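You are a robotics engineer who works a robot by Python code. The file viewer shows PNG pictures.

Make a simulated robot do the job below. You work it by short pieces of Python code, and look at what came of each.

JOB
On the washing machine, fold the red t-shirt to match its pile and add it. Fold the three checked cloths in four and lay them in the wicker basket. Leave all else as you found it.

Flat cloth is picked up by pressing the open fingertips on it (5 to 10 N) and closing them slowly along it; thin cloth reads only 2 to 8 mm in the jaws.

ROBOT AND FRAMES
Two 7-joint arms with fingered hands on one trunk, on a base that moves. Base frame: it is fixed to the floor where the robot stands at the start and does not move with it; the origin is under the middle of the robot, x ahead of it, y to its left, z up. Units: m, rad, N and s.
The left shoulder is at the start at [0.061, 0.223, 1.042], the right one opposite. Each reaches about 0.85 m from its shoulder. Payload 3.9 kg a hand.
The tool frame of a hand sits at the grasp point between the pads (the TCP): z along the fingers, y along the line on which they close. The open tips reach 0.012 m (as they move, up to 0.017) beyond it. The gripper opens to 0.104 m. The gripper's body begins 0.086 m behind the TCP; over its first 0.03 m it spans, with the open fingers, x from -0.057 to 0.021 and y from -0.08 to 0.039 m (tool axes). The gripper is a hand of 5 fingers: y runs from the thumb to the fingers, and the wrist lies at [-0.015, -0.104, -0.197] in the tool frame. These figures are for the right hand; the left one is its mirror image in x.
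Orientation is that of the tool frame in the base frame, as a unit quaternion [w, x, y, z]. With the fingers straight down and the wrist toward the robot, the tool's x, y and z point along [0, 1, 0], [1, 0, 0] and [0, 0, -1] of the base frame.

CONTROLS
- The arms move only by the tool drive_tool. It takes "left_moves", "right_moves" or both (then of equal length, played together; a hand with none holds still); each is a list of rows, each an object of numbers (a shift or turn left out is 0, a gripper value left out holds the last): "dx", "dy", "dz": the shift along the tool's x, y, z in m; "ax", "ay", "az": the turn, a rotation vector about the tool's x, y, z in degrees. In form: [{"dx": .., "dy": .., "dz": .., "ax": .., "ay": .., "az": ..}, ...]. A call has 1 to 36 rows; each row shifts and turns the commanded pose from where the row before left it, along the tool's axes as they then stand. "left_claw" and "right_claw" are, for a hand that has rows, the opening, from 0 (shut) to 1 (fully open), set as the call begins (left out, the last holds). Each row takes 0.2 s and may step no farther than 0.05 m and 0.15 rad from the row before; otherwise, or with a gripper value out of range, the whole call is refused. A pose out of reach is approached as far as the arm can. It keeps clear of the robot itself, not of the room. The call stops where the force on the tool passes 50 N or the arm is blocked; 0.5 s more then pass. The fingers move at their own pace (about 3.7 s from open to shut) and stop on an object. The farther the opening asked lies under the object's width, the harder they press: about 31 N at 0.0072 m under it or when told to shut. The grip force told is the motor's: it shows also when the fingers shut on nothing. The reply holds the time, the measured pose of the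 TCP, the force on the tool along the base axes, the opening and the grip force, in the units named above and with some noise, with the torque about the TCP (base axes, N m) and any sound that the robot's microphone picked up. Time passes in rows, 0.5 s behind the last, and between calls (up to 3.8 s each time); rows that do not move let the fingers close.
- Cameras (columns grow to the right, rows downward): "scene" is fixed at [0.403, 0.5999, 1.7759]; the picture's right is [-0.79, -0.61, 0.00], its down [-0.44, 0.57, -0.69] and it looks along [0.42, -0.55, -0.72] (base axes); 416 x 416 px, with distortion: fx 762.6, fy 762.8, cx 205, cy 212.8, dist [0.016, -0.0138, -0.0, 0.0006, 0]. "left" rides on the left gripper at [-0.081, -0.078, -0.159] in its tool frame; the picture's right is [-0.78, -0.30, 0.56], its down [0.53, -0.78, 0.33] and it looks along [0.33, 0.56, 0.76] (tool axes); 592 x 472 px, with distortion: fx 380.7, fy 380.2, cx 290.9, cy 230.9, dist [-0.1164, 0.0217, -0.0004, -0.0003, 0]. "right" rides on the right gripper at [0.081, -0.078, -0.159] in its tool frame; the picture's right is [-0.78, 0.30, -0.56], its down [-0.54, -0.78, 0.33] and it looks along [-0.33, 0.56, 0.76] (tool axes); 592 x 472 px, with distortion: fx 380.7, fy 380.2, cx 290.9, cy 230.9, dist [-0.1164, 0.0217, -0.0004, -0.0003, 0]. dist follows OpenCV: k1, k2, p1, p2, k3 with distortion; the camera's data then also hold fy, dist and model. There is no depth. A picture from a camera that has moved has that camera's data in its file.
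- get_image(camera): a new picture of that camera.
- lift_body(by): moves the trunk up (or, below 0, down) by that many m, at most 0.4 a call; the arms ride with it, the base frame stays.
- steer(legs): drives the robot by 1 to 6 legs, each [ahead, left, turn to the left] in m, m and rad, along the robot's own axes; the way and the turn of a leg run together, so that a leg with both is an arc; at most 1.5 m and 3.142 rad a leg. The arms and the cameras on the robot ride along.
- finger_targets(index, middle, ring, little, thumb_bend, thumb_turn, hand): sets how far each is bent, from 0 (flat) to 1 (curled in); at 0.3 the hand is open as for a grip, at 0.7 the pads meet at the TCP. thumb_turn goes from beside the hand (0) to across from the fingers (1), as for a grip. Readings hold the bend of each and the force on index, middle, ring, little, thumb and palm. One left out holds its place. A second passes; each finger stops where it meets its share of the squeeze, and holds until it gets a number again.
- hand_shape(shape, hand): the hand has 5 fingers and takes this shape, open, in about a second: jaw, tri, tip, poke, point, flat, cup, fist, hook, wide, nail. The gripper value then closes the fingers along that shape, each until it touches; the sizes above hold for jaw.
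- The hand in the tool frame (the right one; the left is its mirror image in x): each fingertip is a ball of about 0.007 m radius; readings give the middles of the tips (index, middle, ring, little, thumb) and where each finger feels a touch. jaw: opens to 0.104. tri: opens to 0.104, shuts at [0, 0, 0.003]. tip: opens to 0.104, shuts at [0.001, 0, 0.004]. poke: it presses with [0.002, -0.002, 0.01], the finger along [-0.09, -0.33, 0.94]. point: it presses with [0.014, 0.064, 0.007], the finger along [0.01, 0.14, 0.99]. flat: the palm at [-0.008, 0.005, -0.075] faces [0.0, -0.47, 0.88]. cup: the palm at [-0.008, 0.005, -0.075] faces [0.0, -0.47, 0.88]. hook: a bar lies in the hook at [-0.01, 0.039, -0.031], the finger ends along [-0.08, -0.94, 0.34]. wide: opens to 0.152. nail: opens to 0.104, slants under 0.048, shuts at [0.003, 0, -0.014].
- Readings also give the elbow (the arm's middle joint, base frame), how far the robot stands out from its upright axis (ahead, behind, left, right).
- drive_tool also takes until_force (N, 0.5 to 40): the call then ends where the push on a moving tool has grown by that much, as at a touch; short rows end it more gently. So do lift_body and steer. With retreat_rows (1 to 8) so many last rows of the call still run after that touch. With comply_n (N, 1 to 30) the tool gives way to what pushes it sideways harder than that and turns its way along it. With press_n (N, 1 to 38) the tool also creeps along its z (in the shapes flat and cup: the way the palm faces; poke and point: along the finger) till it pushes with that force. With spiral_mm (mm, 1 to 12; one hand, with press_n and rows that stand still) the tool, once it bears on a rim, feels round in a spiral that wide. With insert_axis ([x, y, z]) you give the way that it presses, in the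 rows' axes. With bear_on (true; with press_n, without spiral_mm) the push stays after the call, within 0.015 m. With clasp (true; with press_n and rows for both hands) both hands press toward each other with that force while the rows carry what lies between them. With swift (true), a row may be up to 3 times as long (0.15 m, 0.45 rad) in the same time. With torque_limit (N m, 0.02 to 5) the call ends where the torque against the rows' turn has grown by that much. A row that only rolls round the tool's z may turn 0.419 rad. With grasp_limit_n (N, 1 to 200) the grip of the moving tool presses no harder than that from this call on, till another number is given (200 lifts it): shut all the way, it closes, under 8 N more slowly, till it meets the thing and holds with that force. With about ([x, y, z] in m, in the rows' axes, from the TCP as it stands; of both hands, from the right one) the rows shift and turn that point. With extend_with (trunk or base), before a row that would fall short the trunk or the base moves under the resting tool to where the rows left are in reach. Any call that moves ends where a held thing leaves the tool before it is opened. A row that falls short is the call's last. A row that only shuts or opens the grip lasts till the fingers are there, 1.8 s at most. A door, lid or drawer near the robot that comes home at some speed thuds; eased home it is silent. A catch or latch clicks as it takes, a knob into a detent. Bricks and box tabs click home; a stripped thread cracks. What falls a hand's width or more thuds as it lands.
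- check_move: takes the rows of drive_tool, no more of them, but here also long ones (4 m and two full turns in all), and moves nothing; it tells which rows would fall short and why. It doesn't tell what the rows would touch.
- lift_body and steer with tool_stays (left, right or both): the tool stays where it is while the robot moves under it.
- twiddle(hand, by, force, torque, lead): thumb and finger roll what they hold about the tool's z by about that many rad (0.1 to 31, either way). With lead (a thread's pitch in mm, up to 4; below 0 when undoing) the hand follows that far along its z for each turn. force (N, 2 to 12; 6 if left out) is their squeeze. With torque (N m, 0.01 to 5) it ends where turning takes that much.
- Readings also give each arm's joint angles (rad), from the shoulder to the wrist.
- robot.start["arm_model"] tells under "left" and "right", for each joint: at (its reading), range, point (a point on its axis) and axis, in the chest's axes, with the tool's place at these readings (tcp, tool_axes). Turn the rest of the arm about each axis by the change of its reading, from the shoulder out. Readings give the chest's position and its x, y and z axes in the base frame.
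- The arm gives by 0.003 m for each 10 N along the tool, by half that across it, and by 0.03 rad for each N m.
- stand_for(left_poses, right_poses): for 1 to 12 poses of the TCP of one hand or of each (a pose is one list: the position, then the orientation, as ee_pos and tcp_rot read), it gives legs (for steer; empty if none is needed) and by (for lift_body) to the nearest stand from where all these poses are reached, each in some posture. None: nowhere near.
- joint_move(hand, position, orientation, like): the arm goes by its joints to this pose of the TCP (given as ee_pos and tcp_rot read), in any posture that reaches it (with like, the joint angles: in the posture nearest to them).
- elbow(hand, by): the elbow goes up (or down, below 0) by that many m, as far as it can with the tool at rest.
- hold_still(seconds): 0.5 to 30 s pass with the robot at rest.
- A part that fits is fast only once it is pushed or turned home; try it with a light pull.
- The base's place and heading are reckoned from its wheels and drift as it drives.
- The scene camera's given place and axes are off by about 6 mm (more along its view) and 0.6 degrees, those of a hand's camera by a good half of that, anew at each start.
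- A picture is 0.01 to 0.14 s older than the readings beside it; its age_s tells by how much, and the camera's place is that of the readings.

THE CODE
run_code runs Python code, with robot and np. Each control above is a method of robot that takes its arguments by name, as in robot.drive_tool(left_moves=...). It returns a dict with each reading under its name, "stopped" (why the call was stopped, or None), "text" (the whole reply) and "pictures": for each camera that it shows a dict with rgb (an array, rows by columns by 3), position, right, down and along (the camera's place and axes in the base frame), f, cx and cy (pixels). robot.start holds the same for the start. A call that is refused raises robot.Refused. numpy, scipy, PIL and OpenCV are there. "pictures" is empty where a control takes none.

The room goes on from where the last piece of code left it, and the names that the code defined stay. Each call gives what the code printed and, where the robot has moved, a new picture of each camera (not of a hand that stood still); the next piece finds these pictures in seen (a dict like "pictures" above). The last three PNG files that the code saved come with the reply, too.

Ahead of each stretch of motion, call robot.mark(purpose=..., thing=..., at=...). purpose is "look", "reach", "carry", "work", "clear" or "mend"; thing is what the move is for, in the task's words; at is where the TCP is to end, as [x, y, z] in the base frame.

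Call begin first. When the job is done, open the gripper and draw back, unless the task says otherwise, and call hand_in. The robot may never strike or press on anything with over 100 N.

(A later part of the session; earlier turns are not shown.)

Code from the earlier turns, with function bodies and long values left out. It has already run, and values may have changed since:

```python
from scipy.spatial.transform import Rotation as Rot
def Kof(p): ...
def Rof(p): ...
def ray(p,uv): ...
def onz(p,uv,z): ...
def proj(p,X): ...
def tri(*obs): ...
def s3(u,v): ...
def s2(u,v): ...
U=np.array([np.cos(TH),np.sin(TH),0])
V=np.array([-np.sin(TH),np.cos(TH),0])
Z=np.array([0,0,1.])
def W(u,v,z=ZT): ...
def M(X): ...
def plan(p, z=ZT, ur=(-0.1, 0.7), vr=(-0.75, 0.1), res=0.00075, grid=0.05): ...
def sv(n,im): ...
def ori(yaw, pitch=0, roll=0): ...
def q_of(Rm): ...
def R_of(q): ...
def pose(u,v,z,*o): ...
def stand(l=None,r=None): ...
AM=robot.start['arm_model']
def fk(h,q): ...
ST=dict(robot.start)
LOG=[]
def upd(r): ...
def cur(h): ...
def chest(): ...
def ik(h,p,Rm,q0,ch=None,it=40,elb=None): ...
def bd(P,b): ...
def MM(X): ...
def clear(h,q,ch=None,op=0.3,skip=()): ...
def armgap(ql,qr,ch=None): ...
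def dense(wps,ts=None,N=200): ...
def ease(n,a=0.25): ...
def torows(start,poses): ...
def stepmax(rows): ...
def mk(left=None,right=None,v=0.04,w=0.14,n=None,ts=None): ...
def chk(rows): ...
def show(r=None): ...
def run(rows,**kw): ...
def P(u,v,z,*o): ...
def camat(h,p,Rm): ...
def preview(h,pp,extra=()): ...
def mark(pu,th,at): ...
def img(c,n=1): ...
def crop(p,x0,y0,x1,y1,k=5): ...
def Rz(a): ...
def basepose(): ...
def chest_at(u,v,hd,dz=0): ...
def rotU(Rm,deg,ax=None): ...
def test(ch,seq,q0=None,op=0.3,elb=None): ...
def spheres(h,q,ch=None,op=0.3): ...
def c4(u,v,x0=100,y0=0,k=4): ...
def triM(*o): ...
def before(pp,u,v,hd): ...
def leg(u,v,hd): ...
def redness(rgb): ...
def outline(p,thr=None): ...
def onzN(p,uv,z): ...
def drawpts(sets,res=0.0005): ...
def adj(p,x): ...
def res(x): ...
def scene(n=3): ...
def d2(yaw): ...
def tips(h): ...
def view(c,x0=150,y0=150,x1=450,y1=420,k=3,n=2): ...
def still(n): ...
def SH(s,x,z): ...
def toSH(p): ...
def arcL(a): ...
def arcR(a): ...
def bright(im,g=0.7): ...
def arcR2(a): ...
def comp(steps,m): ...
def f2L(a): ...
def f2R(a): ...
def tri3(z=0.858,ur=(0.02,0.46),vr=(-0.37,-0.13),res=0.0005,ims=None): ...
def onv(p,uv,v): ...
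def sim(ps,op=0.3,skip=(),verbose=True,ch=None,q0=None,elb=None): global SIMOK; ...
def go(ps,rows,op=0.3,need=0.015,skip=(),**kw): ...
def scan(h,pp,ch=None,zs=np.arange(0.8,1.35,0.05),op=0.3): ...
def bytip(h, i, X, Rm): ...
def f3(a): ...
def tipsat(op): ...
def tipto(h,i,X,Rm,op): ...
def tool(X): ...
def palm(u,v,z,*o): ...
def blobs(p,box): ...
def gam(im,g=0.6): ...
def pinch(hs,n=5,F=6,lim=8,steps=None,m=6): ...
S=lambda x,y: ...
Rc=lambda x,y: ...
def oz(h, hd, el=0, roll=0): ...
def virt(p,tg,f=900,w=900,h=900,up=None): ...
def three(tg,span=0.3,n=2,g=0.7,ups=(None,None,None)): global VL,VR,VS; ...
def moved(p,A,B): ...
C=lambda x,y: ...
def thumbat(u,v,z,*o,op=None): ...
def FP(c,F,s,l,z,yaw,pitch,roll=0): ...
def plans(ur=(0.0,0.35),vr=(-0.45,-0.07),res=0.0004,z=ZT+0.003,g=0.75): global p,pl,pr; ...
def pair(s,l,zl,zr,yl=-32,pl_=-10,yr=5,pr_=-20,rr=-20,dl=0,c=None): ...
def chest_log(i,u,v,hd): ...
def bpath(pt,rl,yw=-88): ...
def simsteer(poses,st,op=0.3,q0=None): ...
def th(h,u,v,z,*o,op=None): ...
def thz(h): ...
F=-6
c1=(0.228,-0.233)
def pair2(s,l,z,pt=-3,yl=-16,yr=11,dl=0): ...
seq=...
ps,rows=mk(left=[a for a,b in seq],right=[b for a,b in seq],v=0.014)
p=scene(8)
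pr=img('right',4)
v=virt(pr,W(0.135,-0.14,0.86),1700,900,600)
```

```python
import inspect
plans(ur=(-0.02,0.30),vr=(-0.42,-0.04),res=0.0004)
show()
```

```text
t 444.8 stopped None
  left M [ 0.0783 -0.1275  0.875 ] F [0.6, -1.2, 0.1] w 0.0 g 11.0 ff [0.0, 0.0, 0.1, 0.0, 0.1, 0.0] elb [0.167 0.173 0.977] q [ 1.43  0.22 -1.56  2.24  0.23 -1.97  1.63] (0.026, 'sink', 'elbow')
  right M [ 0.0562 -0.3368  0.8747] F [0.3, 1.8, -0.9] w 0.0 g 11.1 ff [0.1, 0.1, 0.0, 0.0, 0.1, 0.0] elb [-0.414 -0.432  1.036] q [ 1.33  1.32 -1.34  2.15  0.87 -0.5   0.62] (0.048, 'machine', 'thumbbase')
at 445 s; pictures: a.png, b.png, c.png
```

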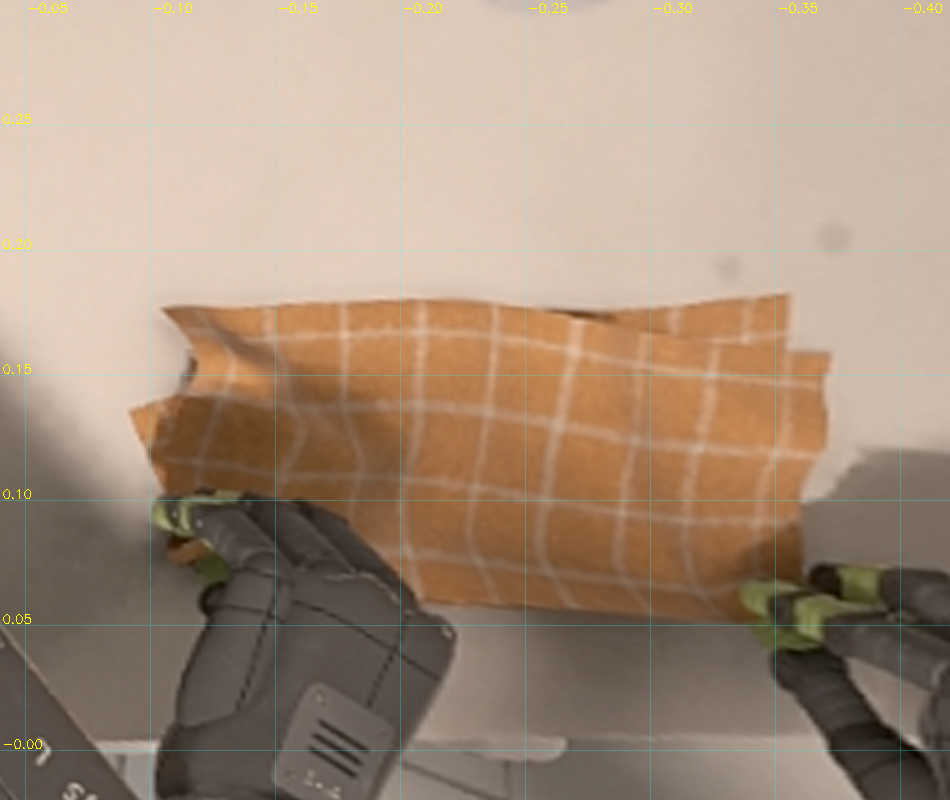

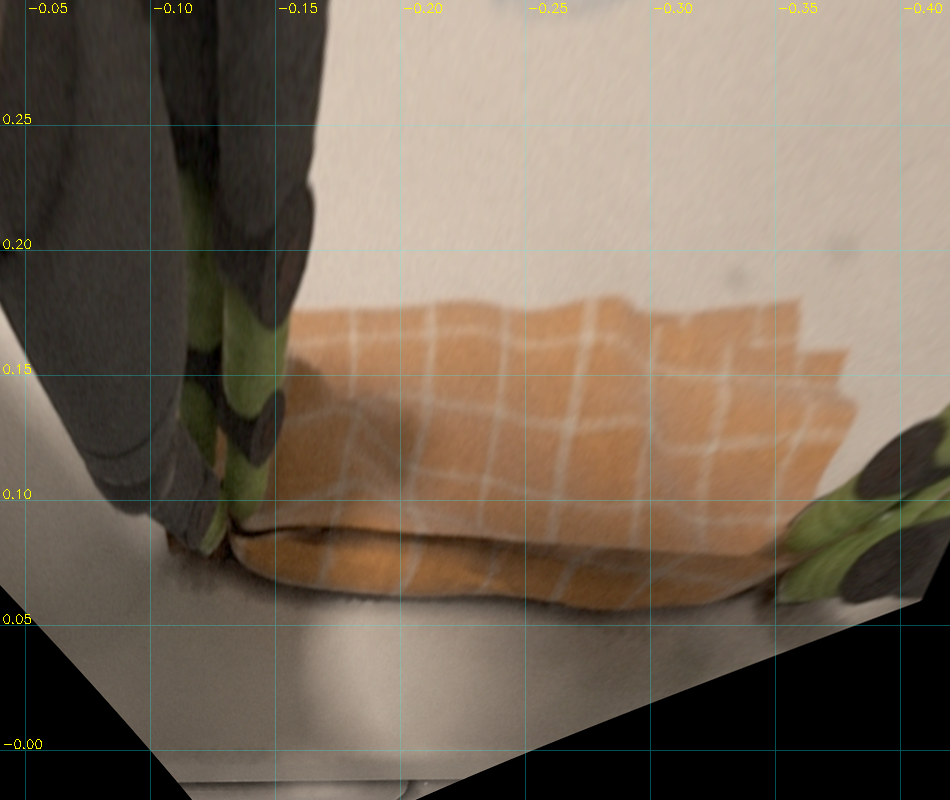

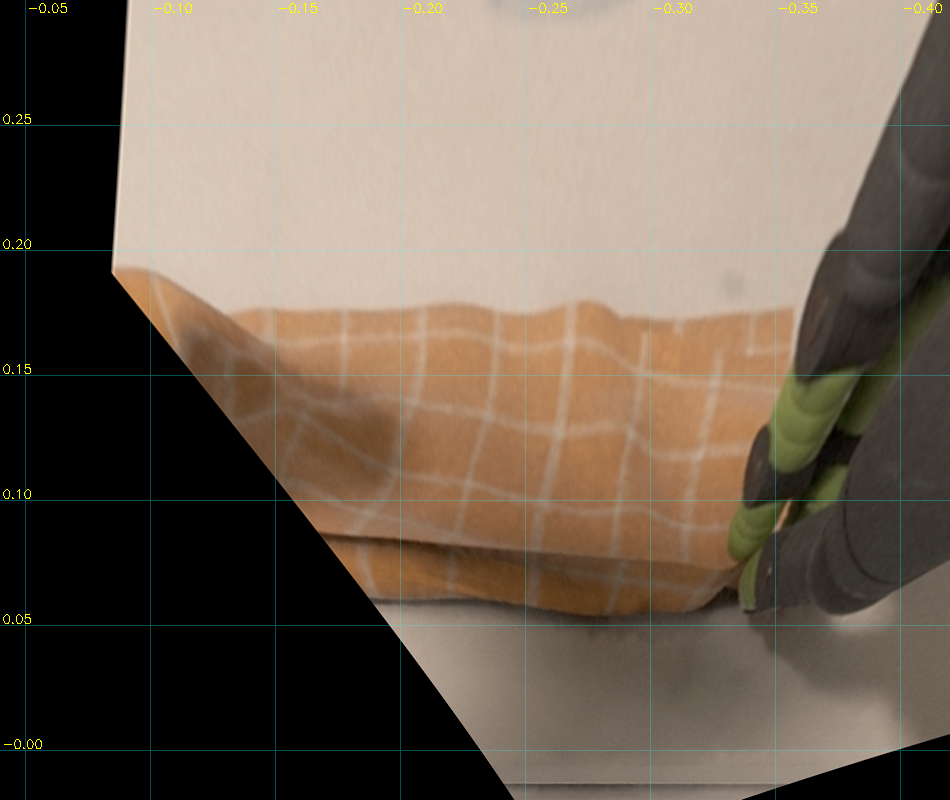

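```python
def ang(Rm):
    # yaw,pitch,roll per ori()
    B=np.array([U,V,Z])@Rm
    R0=np.array([[0,1,0],[1,0,0],[0,0,-1]]).T
    # B = Rz(yaw) R0 Rx(p) Ry(r)
    a=Rot.from_matrix(R0.T@B).as_euler('ZXY',degrees=True)
    return np.round([-a[0],a[1],a[2]],0)
print(ang(ori(-32,-25,3)))
for i,l in enumerate(LOG):
    if i>=60:
        print(i,l['time_s'],np.round(M(np.array(l['left_ee_pos'])),3),ang(R_of(l['left_tcp_rot'])),l['left_gripper_width'],'|',np.round(M(np.array(l['right_ee_pos'])),3),ang(R_of(l['right_tcp_rot'])),l['right_gripper_width'])
```

```text
[-32. -25.   3.]
60 164.2 [ 0.432 -0.455  0.864] [-72.  -1.   5.] 0.0 | [ 0.011 -0.358  0.912] [-20. -30.   0.] 0.0279
61 167.4 [ 0.221 -0.29   1.099] [-75. -15.  -0.] 0.0 | [ 0.011 -0.358  0.912] [-20. -30.   0.] 0.0279
62 173.8 [ 0.224 -0.289  1.099] [-74. -15.  -0.] 0.0 | [ 0.015 -0.358  0.911] [-20. -30.   0.] 0.0279
63 175.7 [ 0.224 -0.289  1.099] [-74. -15.   0.] 0.0969 | [ 0.015 -0.358  0.911] [-20. -30.   0.] 0.0279
64 178.5 [ 0.152 -0.149  0.965] [-60.  -3.  -0.] 0.0299 | [ 0.015 -0.358  0.912] [-20. -30.   0.] 0.0279
65 181.6 [ 0.14  -0.238  0.866] [-24.  -2.   0.] 0.0299 | [ 0.015 -0.359  0.911] [-20. -30.   0.] 0.0279
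66 182.7 [ 0.14  -0.238  0.863] [-24.  -2.   0.] 0.0296 | [ 0.015 -0.358  0.911] [-20. -30.   0.] 0.0279
67 185.7 [ 0.14  -0.238  0.864] [-24.  -2.   0.] 0.0 | [ 0.015 -0.359  0.912] [-20. -30.   0.] 0.0279
68 188.5 [ 0.202 -0.185  1.147] [-40. -14.  -0.] 0.0 | [ 0.015 -0.358  0.912] [-20. -30.   0.] 0.0279
69 198.0 [ 0.175 -0.22   1.249] [-25. -15.   0.] 0.0 | [ 0.105 -0.305  1.005] [-75.  -0.  98.] 0.051
70 199.6 [ 0.175 -0.22   1.249] [-25. -15.   0.] 0.0 | [ 0.183 -0.284  1.034] [-72.   0.  98.] 0.051
71 203.2 [ 0.175 -0.22   1.249] [-25. -15.   0.] 0.0 | [ 0.183 -0.283  1.034] [-72.   0.  98.] 0.0
72 213.6 [ 0.185 -0.1    1.115] [-39. -15.   0.] 0.0 | [ 0.161 -0.284  1.21 ] [-10. -45.  -0.] 0.0
73 216.5 [ 0.185 -0.1    1.115] [-39. -15.   0.] 0.0452 | [ 0.161 -0.284  1.21 ] [-10. -45.  -0.] 0.0
74 234.9 [ 0.066 -0.086  0.954] [-45.  -2.   0.] 0.0452 | [ 0.195 -0.391  0.92 ] [-10. -35.   0.] 0.0
75 246.5 [ 0.149 -0.296  0.882] [-80. -30.  -0.] 0.0323 | [ 0.195 -0.391  0.92 ] [-10. -35.   0.] 0.0
76 248.6 [ 0.149 -0.296  0.873] [-80. -30.  -0.] 0.0309 | [ 0.195 -0.391  0.92 ] [-10. -35.   0.] 0.0
77 253.9 [ 0.095 -0.235  0.869] [-65. -15.   0.] 0.034 | [ 0.049 -0.395  0.9  ] [ -5. -35.   0.] 0.0
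78 258.3 [ 0.082 -0.22   0.864] [-50.  -1.   0.] 0.032 | [ 0.051 -0.373  0.894] [ -4. -35.  -0.] 0.0
79 263.6 [ 0.082 -0.22   0.862] [-50.  -1.   0.] 0.033 | [ 0.05  -0.373  0.894] [ -4. -35.  -0.] 0.0
80 266.9 [ 0.081 -0.22   0.862] [-50.  -2.  -0.] 0.0 | [ 0.05  -0.373  0.894] [ -5. -35.  -0.] 0.0
81 272.2 [ 0.082 -0.22   0.865] [-50.  -1.   0.] 0.0 | [ 0.051 -0.373  0.895] [ -5. -35.  -0.] 0.0
82 274.6 [ 0.099 -0.237  0.865] [-48.  -0.   0.] 0.0452 | [ 0.051 -0.373  0.894] [ -5. -35.  -0.] 0.0
83 279.4 [ 0.095 -0.233  0.864] [-48.  -0.   0.] 0.0452 | [ 0.05  -0.373  0.894] [ -5. -35.  -0.] 0.0
84 280.6 [ 0.095 -0.233  0.862] [-48.  -0.   0.] 0.0462 | [ 0.05  -0.373  0.894] [ -4. -35.  -0.] 0.0
85 284.8 [ 0.095 -0.233  0.862] [-48.  -0.   0.] 0.0 | [ 0.05  -0.373  0.895] [ -4. -35.  -0.] 0.0
86 290.0 [ 0.095 -0.233  0.878] [-48.  -0.   0.] 0.0 | [ 0.051 -0.373  0.895] [ -5. -35.  -0.] 0.0
87 297.5 [ 0.1   -0.218  0.866] [-10.  -1.  -0.] 0.0418 | [ 0.051 -0.373  0.895] [ -4. -35.  -0.] 0.0
88 302.8 [ 0.1   -0.218  0.862] [-10.  -1.  -0.] 0.0425 | [ 0.05  -0.373  0.895] [ -4. -35.  -0.] 0.0
89 306.6 [ 0.1   -0.218  0.863] [-10.  -1.  -0.] 0.0 | [ 0.05  -0.373  0.895] [ -5. -35.  -0.] 0.0
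90 310.8 [ 0.126 -0.224  1.051] [-37. -20.   0.] 0.0 | [ 0.082 -0.385  1.089] [ -0. -35.   0.] 0.0
91 319.6 [ 0.131 -0.142  1.091] [-35. -20.   0.] 0.0 | [ 0.079 -0.338  1.125] [ -3. -35.  -0.] 0.0
92 325.4 [ 0.265 -0.181  0.955] [-35. -20.  -0.] 0.0 | [ 0.215 -0.372  0.987] [ -3. -35.  -0.] 0.0
93 327.0 [ 0.211 -0.167  0.948] [-35. -10.   0.] 0.0 | [ 0.161 -0.357  0.98 ] [ -3. -18.  -0.] 0.0
94 333.9 [-0.021 -0.142  0.976] [-45.  -8.  -0.] 0.0 | [-0.05  -0.34   1.004] [  5. -15. -14.] 0.0
95 339.9 [ 0.242 -0.142  0.94 ] [-41. -14.  -0.] 0.0 | [ 0.215 -0.335  0.968] [  2. -20. -12.] 0.0
96 342.9 [ 0.175 -0.133  0.913] [-22.  -6.  -0.] 0.0 | [ 0.127 -0.317  0.928] [  2. -26.  -5.] 0.0
97 345.1 [ 0.139 -0.115  0.87 ] [-20.  -2.   0.] 0.0 | [ 0.073 -0.303  0.877] [ -2. -36.  -5.] 0.0
98 346.9 [ 0.12  -0.108  0.869] [-20.  -2.   0.] 0.0422 | [ 0.073 -0.303  0.877] [ -2. -36.  -5.] 0.0
99 348.6 [ 0.121 -0.108  0.869] [-20.  -2.   0.] 0.0422 | [ 0.082 -0.303  0.882] [ -2. -36.  -5.] 0.0245
100 352.1 [ 0.124 -0.15   0.935] [-85.  -4.  -0.] 0.0422 | [-0.005 -0.39   0.926] [-10. -33.  -0.] 0.0245
101 354.1 [ 0.122 -0.216  0.87 ] [-104.   -1.   -0.] 0.0476 | [-0.005 -0.39   0.926] [-10. -33.  -0.] 0.0245
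102 355.1 [ 0.121 -0.216  0.862] [-104.   -1.    0.] 0.0479 | [-0.005 -0.39   0.926] [-10. -33.  -0.] 0.0245
103 359.4 [ 0.122 -0.217  0.864] [-104.   -1.    0.] 0.0 | [-0.005 -0.39   0.926] [-10. -33.  -0.] 0.0245
104 361.5 [ 0.122 -0.216  0.915] [-104.   -1.    0.] 0.0 | [-0.005 -0.39   0.926] [-10. -33.  -0.] 0.0245
105 362.6 [ 0.121 -0.217  0.942] [-104.   -1.   -0.] 0.0 | [-0.005 -0.39   0.926] [-10. -33.  -0.] 0.0245
106 364.4 [ 0.122 -0.216  1.017] [-104.   -1.   -0.] 0.0 | [-0.005 -0.39   0.926] [-10. -33.  -0.] 0.0245
107 367.9 [ 0.145 -0.296  1.15 ] [-95. -12.   5.] 0.0 | [-0.005 -0.39   0.926] [-10. -33.  -0.] 0.0245
108 374.8 [ 0.147 -0.292  1.15 ] [-95. -12.   5.] 0.0 | [-0.001 -0.388  0.926] [-10. -33.  -0.] 0.0245
109 379.5 [ 0.225 -0.446  1.239] [-90. -10.   8.] 0.0 | [-0.002 -0.388  0.926] [-10. -33.  -0.] 0.0245
110 385.1 [ 0.24  -0.653  1.148] [-90. -13.   6.] 0.0 | [-0.002 -0.388  0.926] [-10. -33.  -0.] 0.0245
111 386.3 [ 0.24 -0.65  1.13] [-90. -15.   6.] 0.0 | [-0.002 -0.387  0.926] [-10. -33.  -0.] 0.0245
112 387.6 [ 0.24  -0.651  1.13 ] [-90. -15.   6.] 0.0153 | [-0.002 -0.388  0.926] [-10. -33.  -0.] 0.0245
113 393.0 [ 0.225 -0.52   1.246] [-88. -10.   8.] 0.015 | [-0.002 -0.387  0.926] [-10. -33.  -0.] 0.0245
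114 395.6 [ 0.237 -0.289  1.09 ] [-75. -22.  -0.] 0.0435 | [-0.002 -0.387  0.926] [-10. -33.  -0.] 0.0245
115 403.2 [ 0.238 -0.292  1.091] [-75. -22.  -0.] 0.0435 | [-0.001 -0.391  0.926] [ -9. -33.   0.] 0.0245
116 407.9 [ 0.431 -0.246  0.899] [-60. -33.   0.] 0.0435 | [ 0.397 -0.353  0.902] [-12. -40.  -0.] 0.0432
117 410.0 [ 0.434 -0.262  0.877] [-60. -33.  -0.] 0.0432 | [ 0.404 -0.357  0.88 ] [-12. -40.  -0.] 0.0432
118 414.3 [ 0.248 -0.148  0.871] [-26. -15.   0.] 0.0442 | [ 0.212 -0.35   0.87 ] [  3. -15.   0.] 0.0445
119 416.2 [ 0.154 -0.132  0.87 ] [-26. -15.   0.] 0.0432 | [ 0.117 -0.334  0.87 ] [  3. -15.   0.] 0.0428
120 420.1 [ 0.25  -0.136  0.865] [-20.  -1.  -0.] 0.0503 | [ 0.212 -0.349  0.865] [ 3. -1.  0.] 0.0503
121 421.2 [ 0.237 -0.135  0.866] [-20.  -1.  -0.] 0.0503 | [ 0.199 -0.345  0.866] [ 3. -1.  0.] 0.0503
122 422.0 [ 0.236 -0.135  0.862] [-20.  -1.  -0.] 0.0503 | [ 0.199 -0.345  0.862] [ 3. -1. -0.] 0.0503
123 426.9 [ 0.237 -0.136  0.863] [-20.  -1.  -0.] 0.0 | [ 0.2   -0.345  0.861] [ 3. -1.  0.] 0.0
124 427.7 [ 0.237 -0.136  0.863] [-20.  -1.  -0.] 0.0 | [ 0.199 -0.345  0.868] [ 3. -1.  0.] 0.0
125 429.2 [ 0.237 -0.136  0.863] [-20.  -1.  -0.] 0.0 | [ 0.21  -0.34   0.869] [ 3.  0. -0.] 0.0493
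126 430.3 [ 0.237 -0.136  0.863] [-20.  -1.  -0.] 0.0 | [ 0.218 -0.333  0.867] [ 2.  0. -0.] 0.0493
127 431.1 [ 0.237 -0.136  0.863] [-20.  -1.  -0.] 0.0 | [ 0.219 -0.333  0.862] [ 2.  0. -0.] 0.0496
128 435.5 [ 0.237 -0.136  0.863] [-20.  -1.  -0.] 0.0 | [ 0.218 -0.333  0.862] [2. 0. 0.] 0.0
129 438.8 [ 0.24  -0.128  0.995] [-22.  -5.  -0.] 0.0 | [ 0.218 -0.339  0.995] [ 5. -5.  0.] 0.0
130 444.8 [ 0.078 -0.127  0.875] [-32. -25.   0.] 0.0 | [ 0.056 -0.337  0.875] [  2. -25.  -0.] 0.0
at 445 s; pictures: none, as the robot has not moved
```

```python
L=[P(0.035,-0.130,0.918,-35,-14),P(-0.018,-0.135,0.945,-38,-6)]
R=[P(0.005,-0.338,0.918,1,-19),P(-0.056,-0.341,0.945,0,-12)]
ps,rows=mk(left=L,right=R,v=0.02,w=0.06)
print([round(float(np.linalg.norm(a[0]-b[0])),4) for a,b in zip(ps['left'],ps['right'])])
sim(ps,0.0);chk(rows)
```

```text
[0.2105, 0.2106, 0.2106, 0.2105, 0.2104, 0.2103, 0.2099, 0.2096, 0.2095]
 sim left n 9 err 0.0011 lim 0.02 (0.027, 'sink', 'elbow', 0) q [ 1.72  0.02 -1.36  2.17  0.96 -1.99  1.78] elbow [0.149 0.107 1.077]
 sim right n 9 err 0.0002 lim 0.19 (0.05, 'shelf2', 'elbow', 0) q [ 1.57  1.59 -1.24  2.32  1.47 -0.88  0.31] elbow [-0.495 -0.407  1.073]
 gap (0.071, 'cam', 'cam', 8)
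 check: ['every row is in reach']
at 445 s; pictures: scene
```

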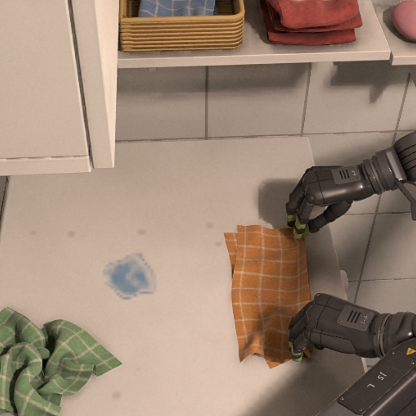

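```python
print(np.round(LOG[94]['left_joint angles'],2),np.round(M(np.array(LOG[94]['left_elbow'])),3),np.round(AM['left']['range'],2))
for o in [(-38,-6,0),(-38,0,0),(-45,0,0),(-38,4,0),(-38,0,8),(-38,0,-8),(-45,-6,-8)]:
    L=[P(0.038,-0.130,0.918,(-32+o[0])/2,(-25+o[1])/2-3,o[2]/2),P(-0.015,-0.135,0.945,*o)]
    R=[P(0.005,-0.338,0.918,1,-19),P(-0.056,-0.341,0.945,0,-12)]
    ps,rows=mk(left=L,right=R,v=0.02,w=0.06)
    print(o);sim(ps,0.0)
```

```text
[ 2.07  0.2  -1.49  2.24  1.18 -1.7   1.86] [0.155 0.123 1.181] [[-1.15  2.97]
 [-0.4   2.57]
 [-2.57  2.57]
 [ 0.03  2.51]
 [-2.86  2.86]
 [-2.01  2.01]
 [-3.    3.  ]]
(-38, -6, 0)
 sim left n 9 err 0.0016 lim 0.02 (0.028, 'sink', 'elbow', 0) q [ 1.72  0.03 -1.35  2.17  0.95 -1.99  1.76] elbow [0.15  0.109 1.074]
 sim right n 9 err 0.0002 lim 0.19 (0.05, 'shelf2', 'elbow', 0) q [ 1.57  1.59 -1.24  2.32  1.47 -0.88  0.31] elbow [-0.495 -0.407  1.073]
 gap (0.072, 'cam', 'cam', 8)
(-38, 0, 0)
 sim left n 10 err 0.0010 lim 0.02 (0.028, 'sink', 'elbow', 0) q [ 1.68  0.03 -1.29  2.11  1.02 -1.99  1.7 ] elbow [0.151 0.111 1.064]
 sim right n 10 err 0.0001 lim 0.19 (0.05, 'shelf2', 'elbow', 0) q [ 1.57  1.59 -1.23  2.32  1.47 -0.88  0.31] elbow [-0.495 -0.407  1.073]
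 gap (0.067, 'cam', 'cam', 9)
(-45, 0, 0)
 sim left n 11 err 0.0002 lim 0.02 (0.027, 'sink', 'elbow', 0) q [ 1.59  0.04 -1.22  2.13  0.95 -1.99  1.53] elbow [0.152 0.116 1.036]
 sim right n 11 err 0.0001 lim 0.19 (0.05, 'machine', 'thumbbase', 0) q [ 1.56  1.59 -1.23  2.32  1.47 -0.88  0.31] elbow [-0.495 -0.407  1.073]
 gap (0.08, 'cam', 'cam', 10)
(-38, 4, 0)
 sim left n 11 err 0.0011 lim 0.02 (0.027, 'sink', 'elbow', 0) q [ 1.66  0.03 -1.26  2.06  1.07 -1.99  1.67] elbow [0.151 0.111 1.059]
 sim right n 11 err 0.0001 lim 0.19 (0.05, 'machine', 'thumbbase', 0) q [ 1.56  1.59 -1.23  2.32  1.47 -0.88  0.31] elbow [-0.495 -0.407  1.073]
 gap (0.065, 'cam', 'cam', 10)
(-38, 0, 8)
 sim left n 10 err 0.0026 lim 0.02 (0.028, 'sink', 'elbow', 0) q [ 1.8  -0.03 -1.38  2.03  1.12 -1.99  1.7 ] elbow [0.139 0.095 1.102]
 sim right n 10 err 0.0001 lim 0.19 (0.05, 'shelf2', 'elbow', 0) q [ 1.57  1.59 -1.23  2.32  1.47 -0.88  0.31] elbow [-0.495 -0.407  1.073]
 gap (0.044, 'cam', 'cam', 9)
(-38, 0, -8)
 sim left n 11 err 0.0003 lim 0.02 (0.027, 'sink', 'elbow', 0) q [ 1.54  0.07 -1.19  2.18  0.91 -1.99  1.67] elbow [0.155 0.126 1.019]
 sim right n 11 err 0.0001 lim 0.19 (0.05, 'machine', 'thumbbase', 0) q [ 1.56  1.59 -1.23  2.32  1.47 -0.88  0.31] elbow [-0.495 -0.407  1.073]
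 gap (0.088, 'cam', 'cam', 0)
(-45, -6, -8)
 sim left n 10 err 0.0001 lim 0.05 (0.027, 'sink', 'elbow', 0) q [ 1.46  0.09 -1.17  2.26  0.77 -1.96  1.52] elbow [0.154 0.135 0.994]
 sim right n 10 err 0.0001 lim 0.19 (0.05, 'shelf2', 'elbow', 0) q [ 1.57  1.59 -1.23  2.32  1.47 -0.88  0.31] elbow [-0.495 -0.407  1.073]
 gap (0.089, 'cam', 'cam', 0)
at 445 s; pictures: none, as the robot has not moved
```

```python
L=[P(0.038,-0.130,0.918,-36,-15,-3),P(-0.015,-0.135,0.945,-41,-4,-5)]
R=[P(0.005,-0.338,0.918,1,-19),P(-0.056,-0.341,0.945,0,-12)]
mark('mend','orange checked cloth',L[-1][0])
ps,rows=mk(left=L,right=R,v=0.018,w=0.06)
r=go(ps,rows,op=0.0)
three(W(-0.03,-0.24,0.88),0.42)
```

```text
sim left n 10 err 0.0002 lim 0.02 (0.027, 'sink', 'elbow', 0) q [ 1.56  0.07 -1.23  2.2   0.87 -1.99  1.64] elbow [0.154 0.123 1.027]
 sim right n 10 err 0.0001 lim 0.19 (0.05, 'shelf2', 'elbow', 0) q [ 1.57  1.59 -1.23  2.32  1.47 -0.88  0.31] elbow [-0.495 -0.407  1.073]
 gap (0.088, 'cam', 'cam', 0)
 check: ['every row is in reach']
t 447.3 stopped None
  left M [-0.0145 -0.1343  0.945 ] F [0.9, -1.6, -0.2] w 0.0 g 11.0 ff [0.0, 0.0, 0.1, 0.0, 0.0, 0.1] elb [0.165 0.141 1.108] q [ 1.83  0.13 -1.41  2.21  1.04 -1.76  1.81] (0.143, 'machine', 'thumbbase')
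  right M [-0.0566 -0.3402  0.9444] F [0.1, 2.1, -1.0] w 0.0 g 11.0 ff [0.0, 0.1, 0.0, 0.0, 0.0, 0.1] elb [-0.495 -0.404  1.074] q [ 1.55  1.6  -1.22  2.33  1.47 -0.88  0.31] (0.077, 'shelf2', 'elbow')
  > left joints allow a turn about the tool's z of: [4.538, -1.396]
  > right joints allow a turn about the tool's z of: [2.269, -3.491]
  > stops so far: 1
at 449 s; pictures: scene, right, left, a.png, b.png, c.png
```

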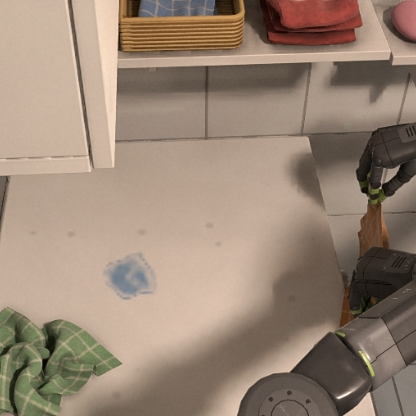

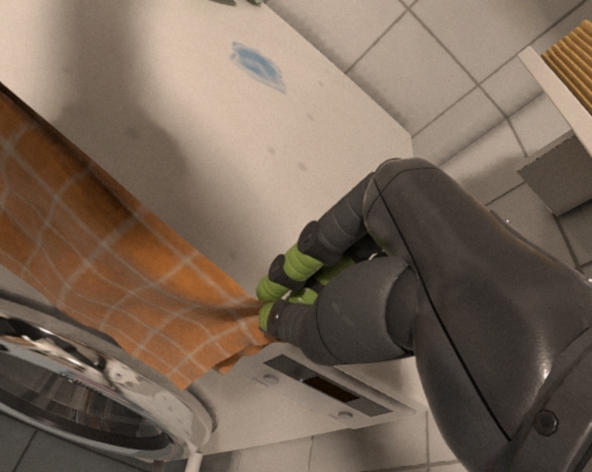

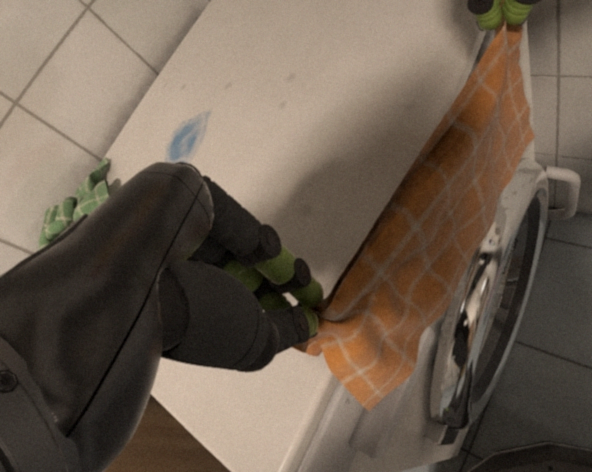

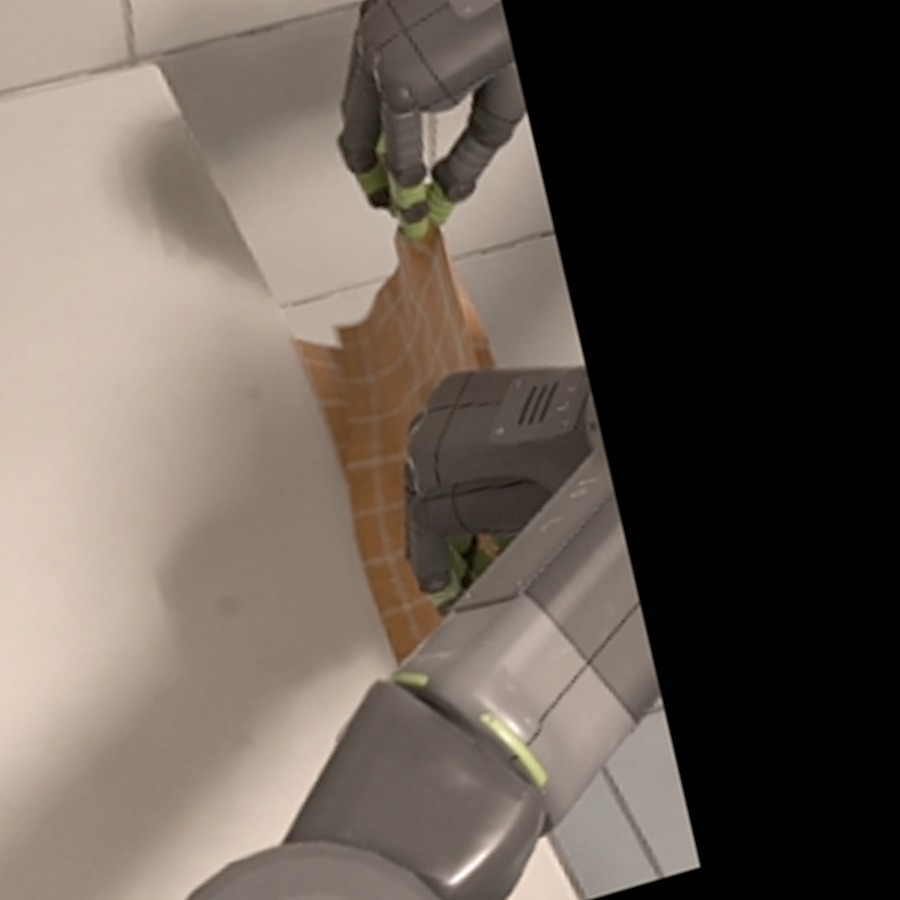

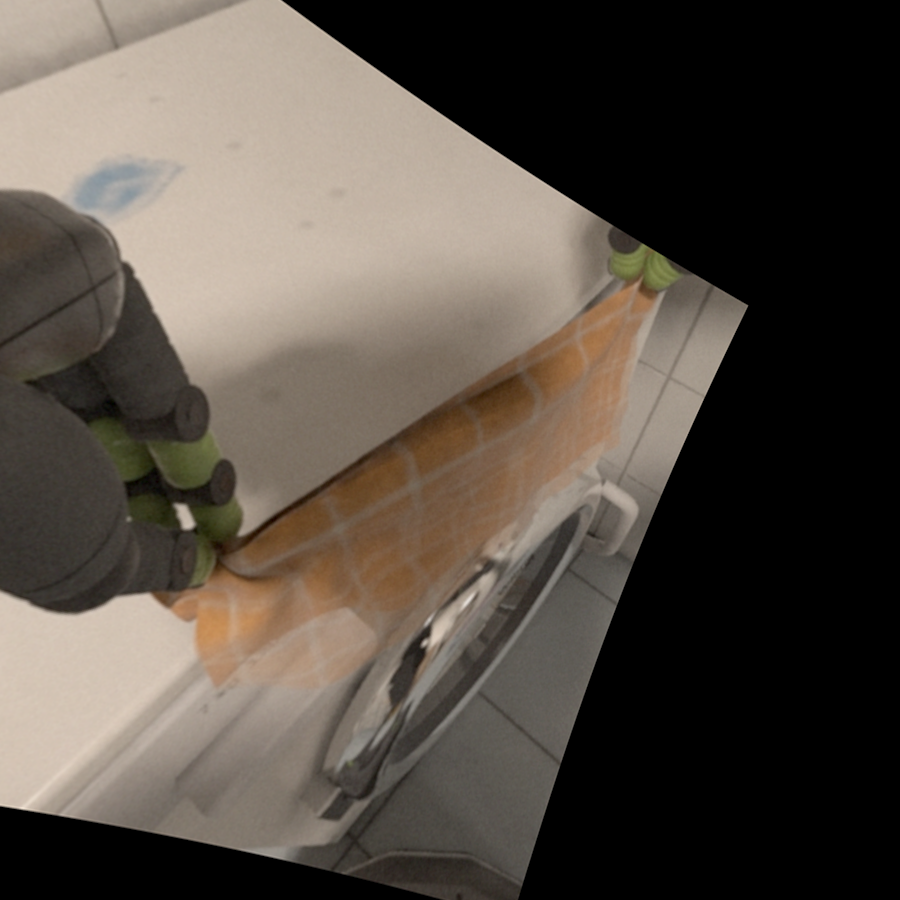

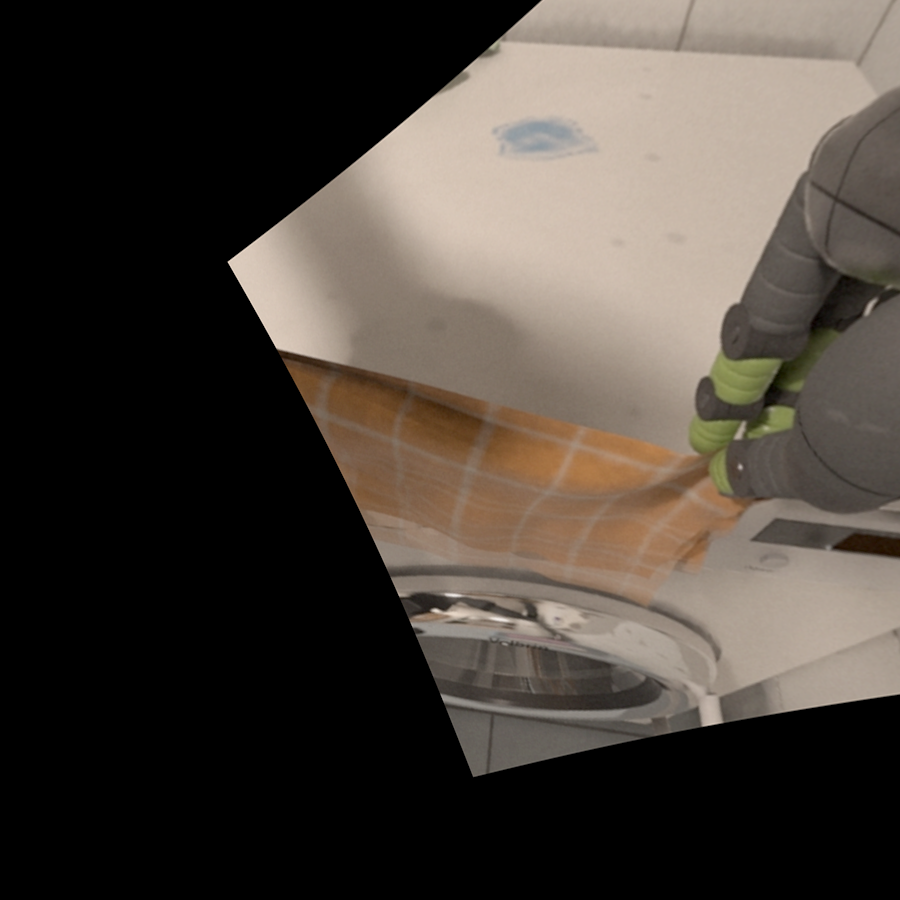

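```python
three(W(-0.03,-0.24,0.88),0.42,n=1)
```

```text
at 450 s; pictures: a.png, b.png, c.png
```

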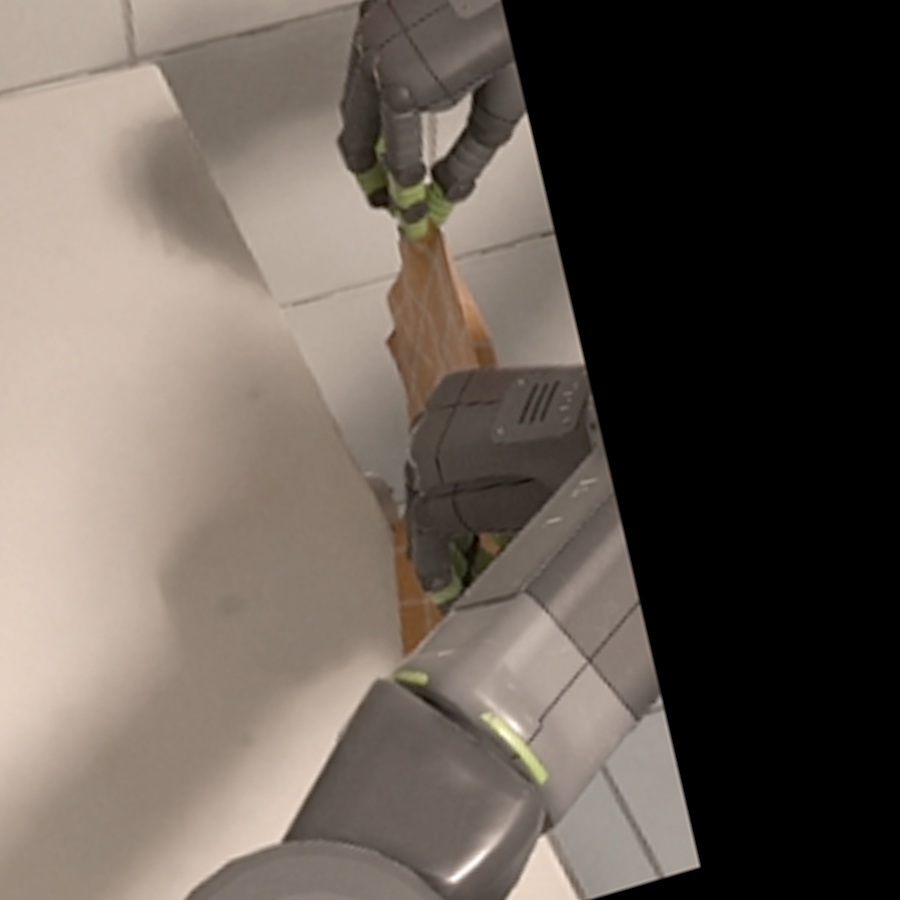

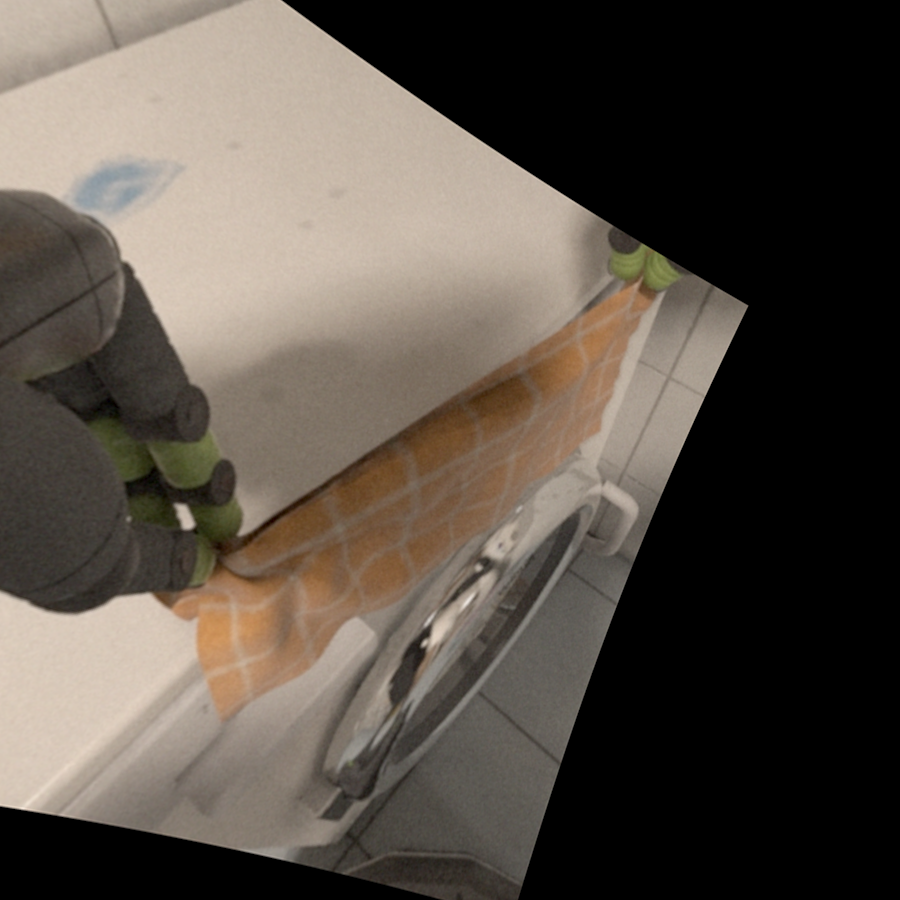

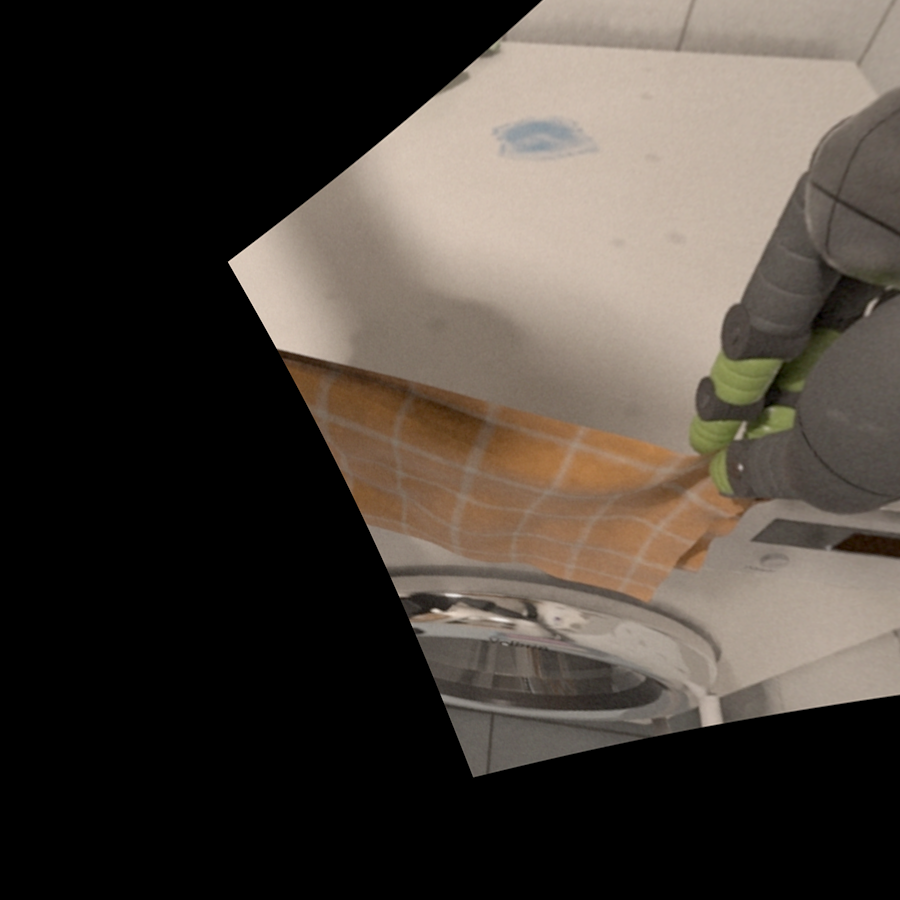

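```python
L=[P(0.07,-0.133,0.932,-36,-3,-3),P(0.155,-0.130,0.908,-30,0,-1),P(0.222,-0.128,0.874,-27,2,0)]
R=[P(0.028,-0.338,0.932,-1,-8),P(0.112,-0.335,0.908,-2,-2),P(0.178,-0.333,0.874,-3,2)]
mark('work','orange checked cloth',L[-1][0])
ps,rows=mk(left=L,right=R,v=0.016,w=0.06)
print([round(float(np.linalg.norm(a[0]-b[0])),4) for a,b in zip(ps['left'],ps['right'])])
r=go(ps,rows,op=0.0)
plans(ur=(-0.02,0.30),vr=(-0.42,-0.04),res=0.0004)
```

```text
[0.2101, 0.21, 0.2099, 0.2098, 0.2096, 0.2095, 0.2094, 0.2094, 0.2094, 0.2094, 0.2094, 0.2095, 0.2095, 0.2096, 0.2096, 0.2096, 0.2096, 0.2097, 0.2097, 0.2097]
 sim left n 20 err 0.0002 lim 0.25 (0.069, 'machine', 'thumbbase', 19) q [ 1.7   0.42 -1.54  1.72  0.97 -1.46  1.36] elbow [0.192 0.228 1.066]
 sim right n 20 err 0.0002 lim 0.19 (0.042, 'shelf2', 'elbow', 8) q [ 1.58  0.7  -1.35  1.52  1.24 -1.13  0.38] elbow [-0.213 -0.412  1.037]
 gap (0.028, 'cam', 'cam', 19)
 check: ['every row is in reach']
t 454.2 stopped None
  left M [ 0.2225 -0.1283  0.8736] F [0.2, -0.4, 0.1] w 0.0 g 10.7 ff [0.1, 0.0, 0.0, 0.1, 0.0, 0.0] elb [0.194 0.23  1.07 ] q [ 1.72  0.42 -1.56  1.73  0.97 -1.45  1.38] (0.071, 'machine', 'thumbbase')
  right M [ 0.1789 -0.3336  0.8747] F [0.7, 1.0, -0.6] w 0.0 g 11.0 ff [0.1, 0.0, 0.0, 0.0, 0.0, 0.0] elb [-0.215 -0.412  1.039] q [ 1.59  0.71 -1.35  1.53  1.25 -1.12  0.39] (0.069, 'shelf1', 'fore')
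  > left joints allow a turn about the tool's z of: [2.618, -2.094]
  > right joints allow a turn about the tool's z of: [2.443, -1.571]
  > stops so far: 1
at 454 s; pictures: scene, right, left, a.png, b.png, c.png
```

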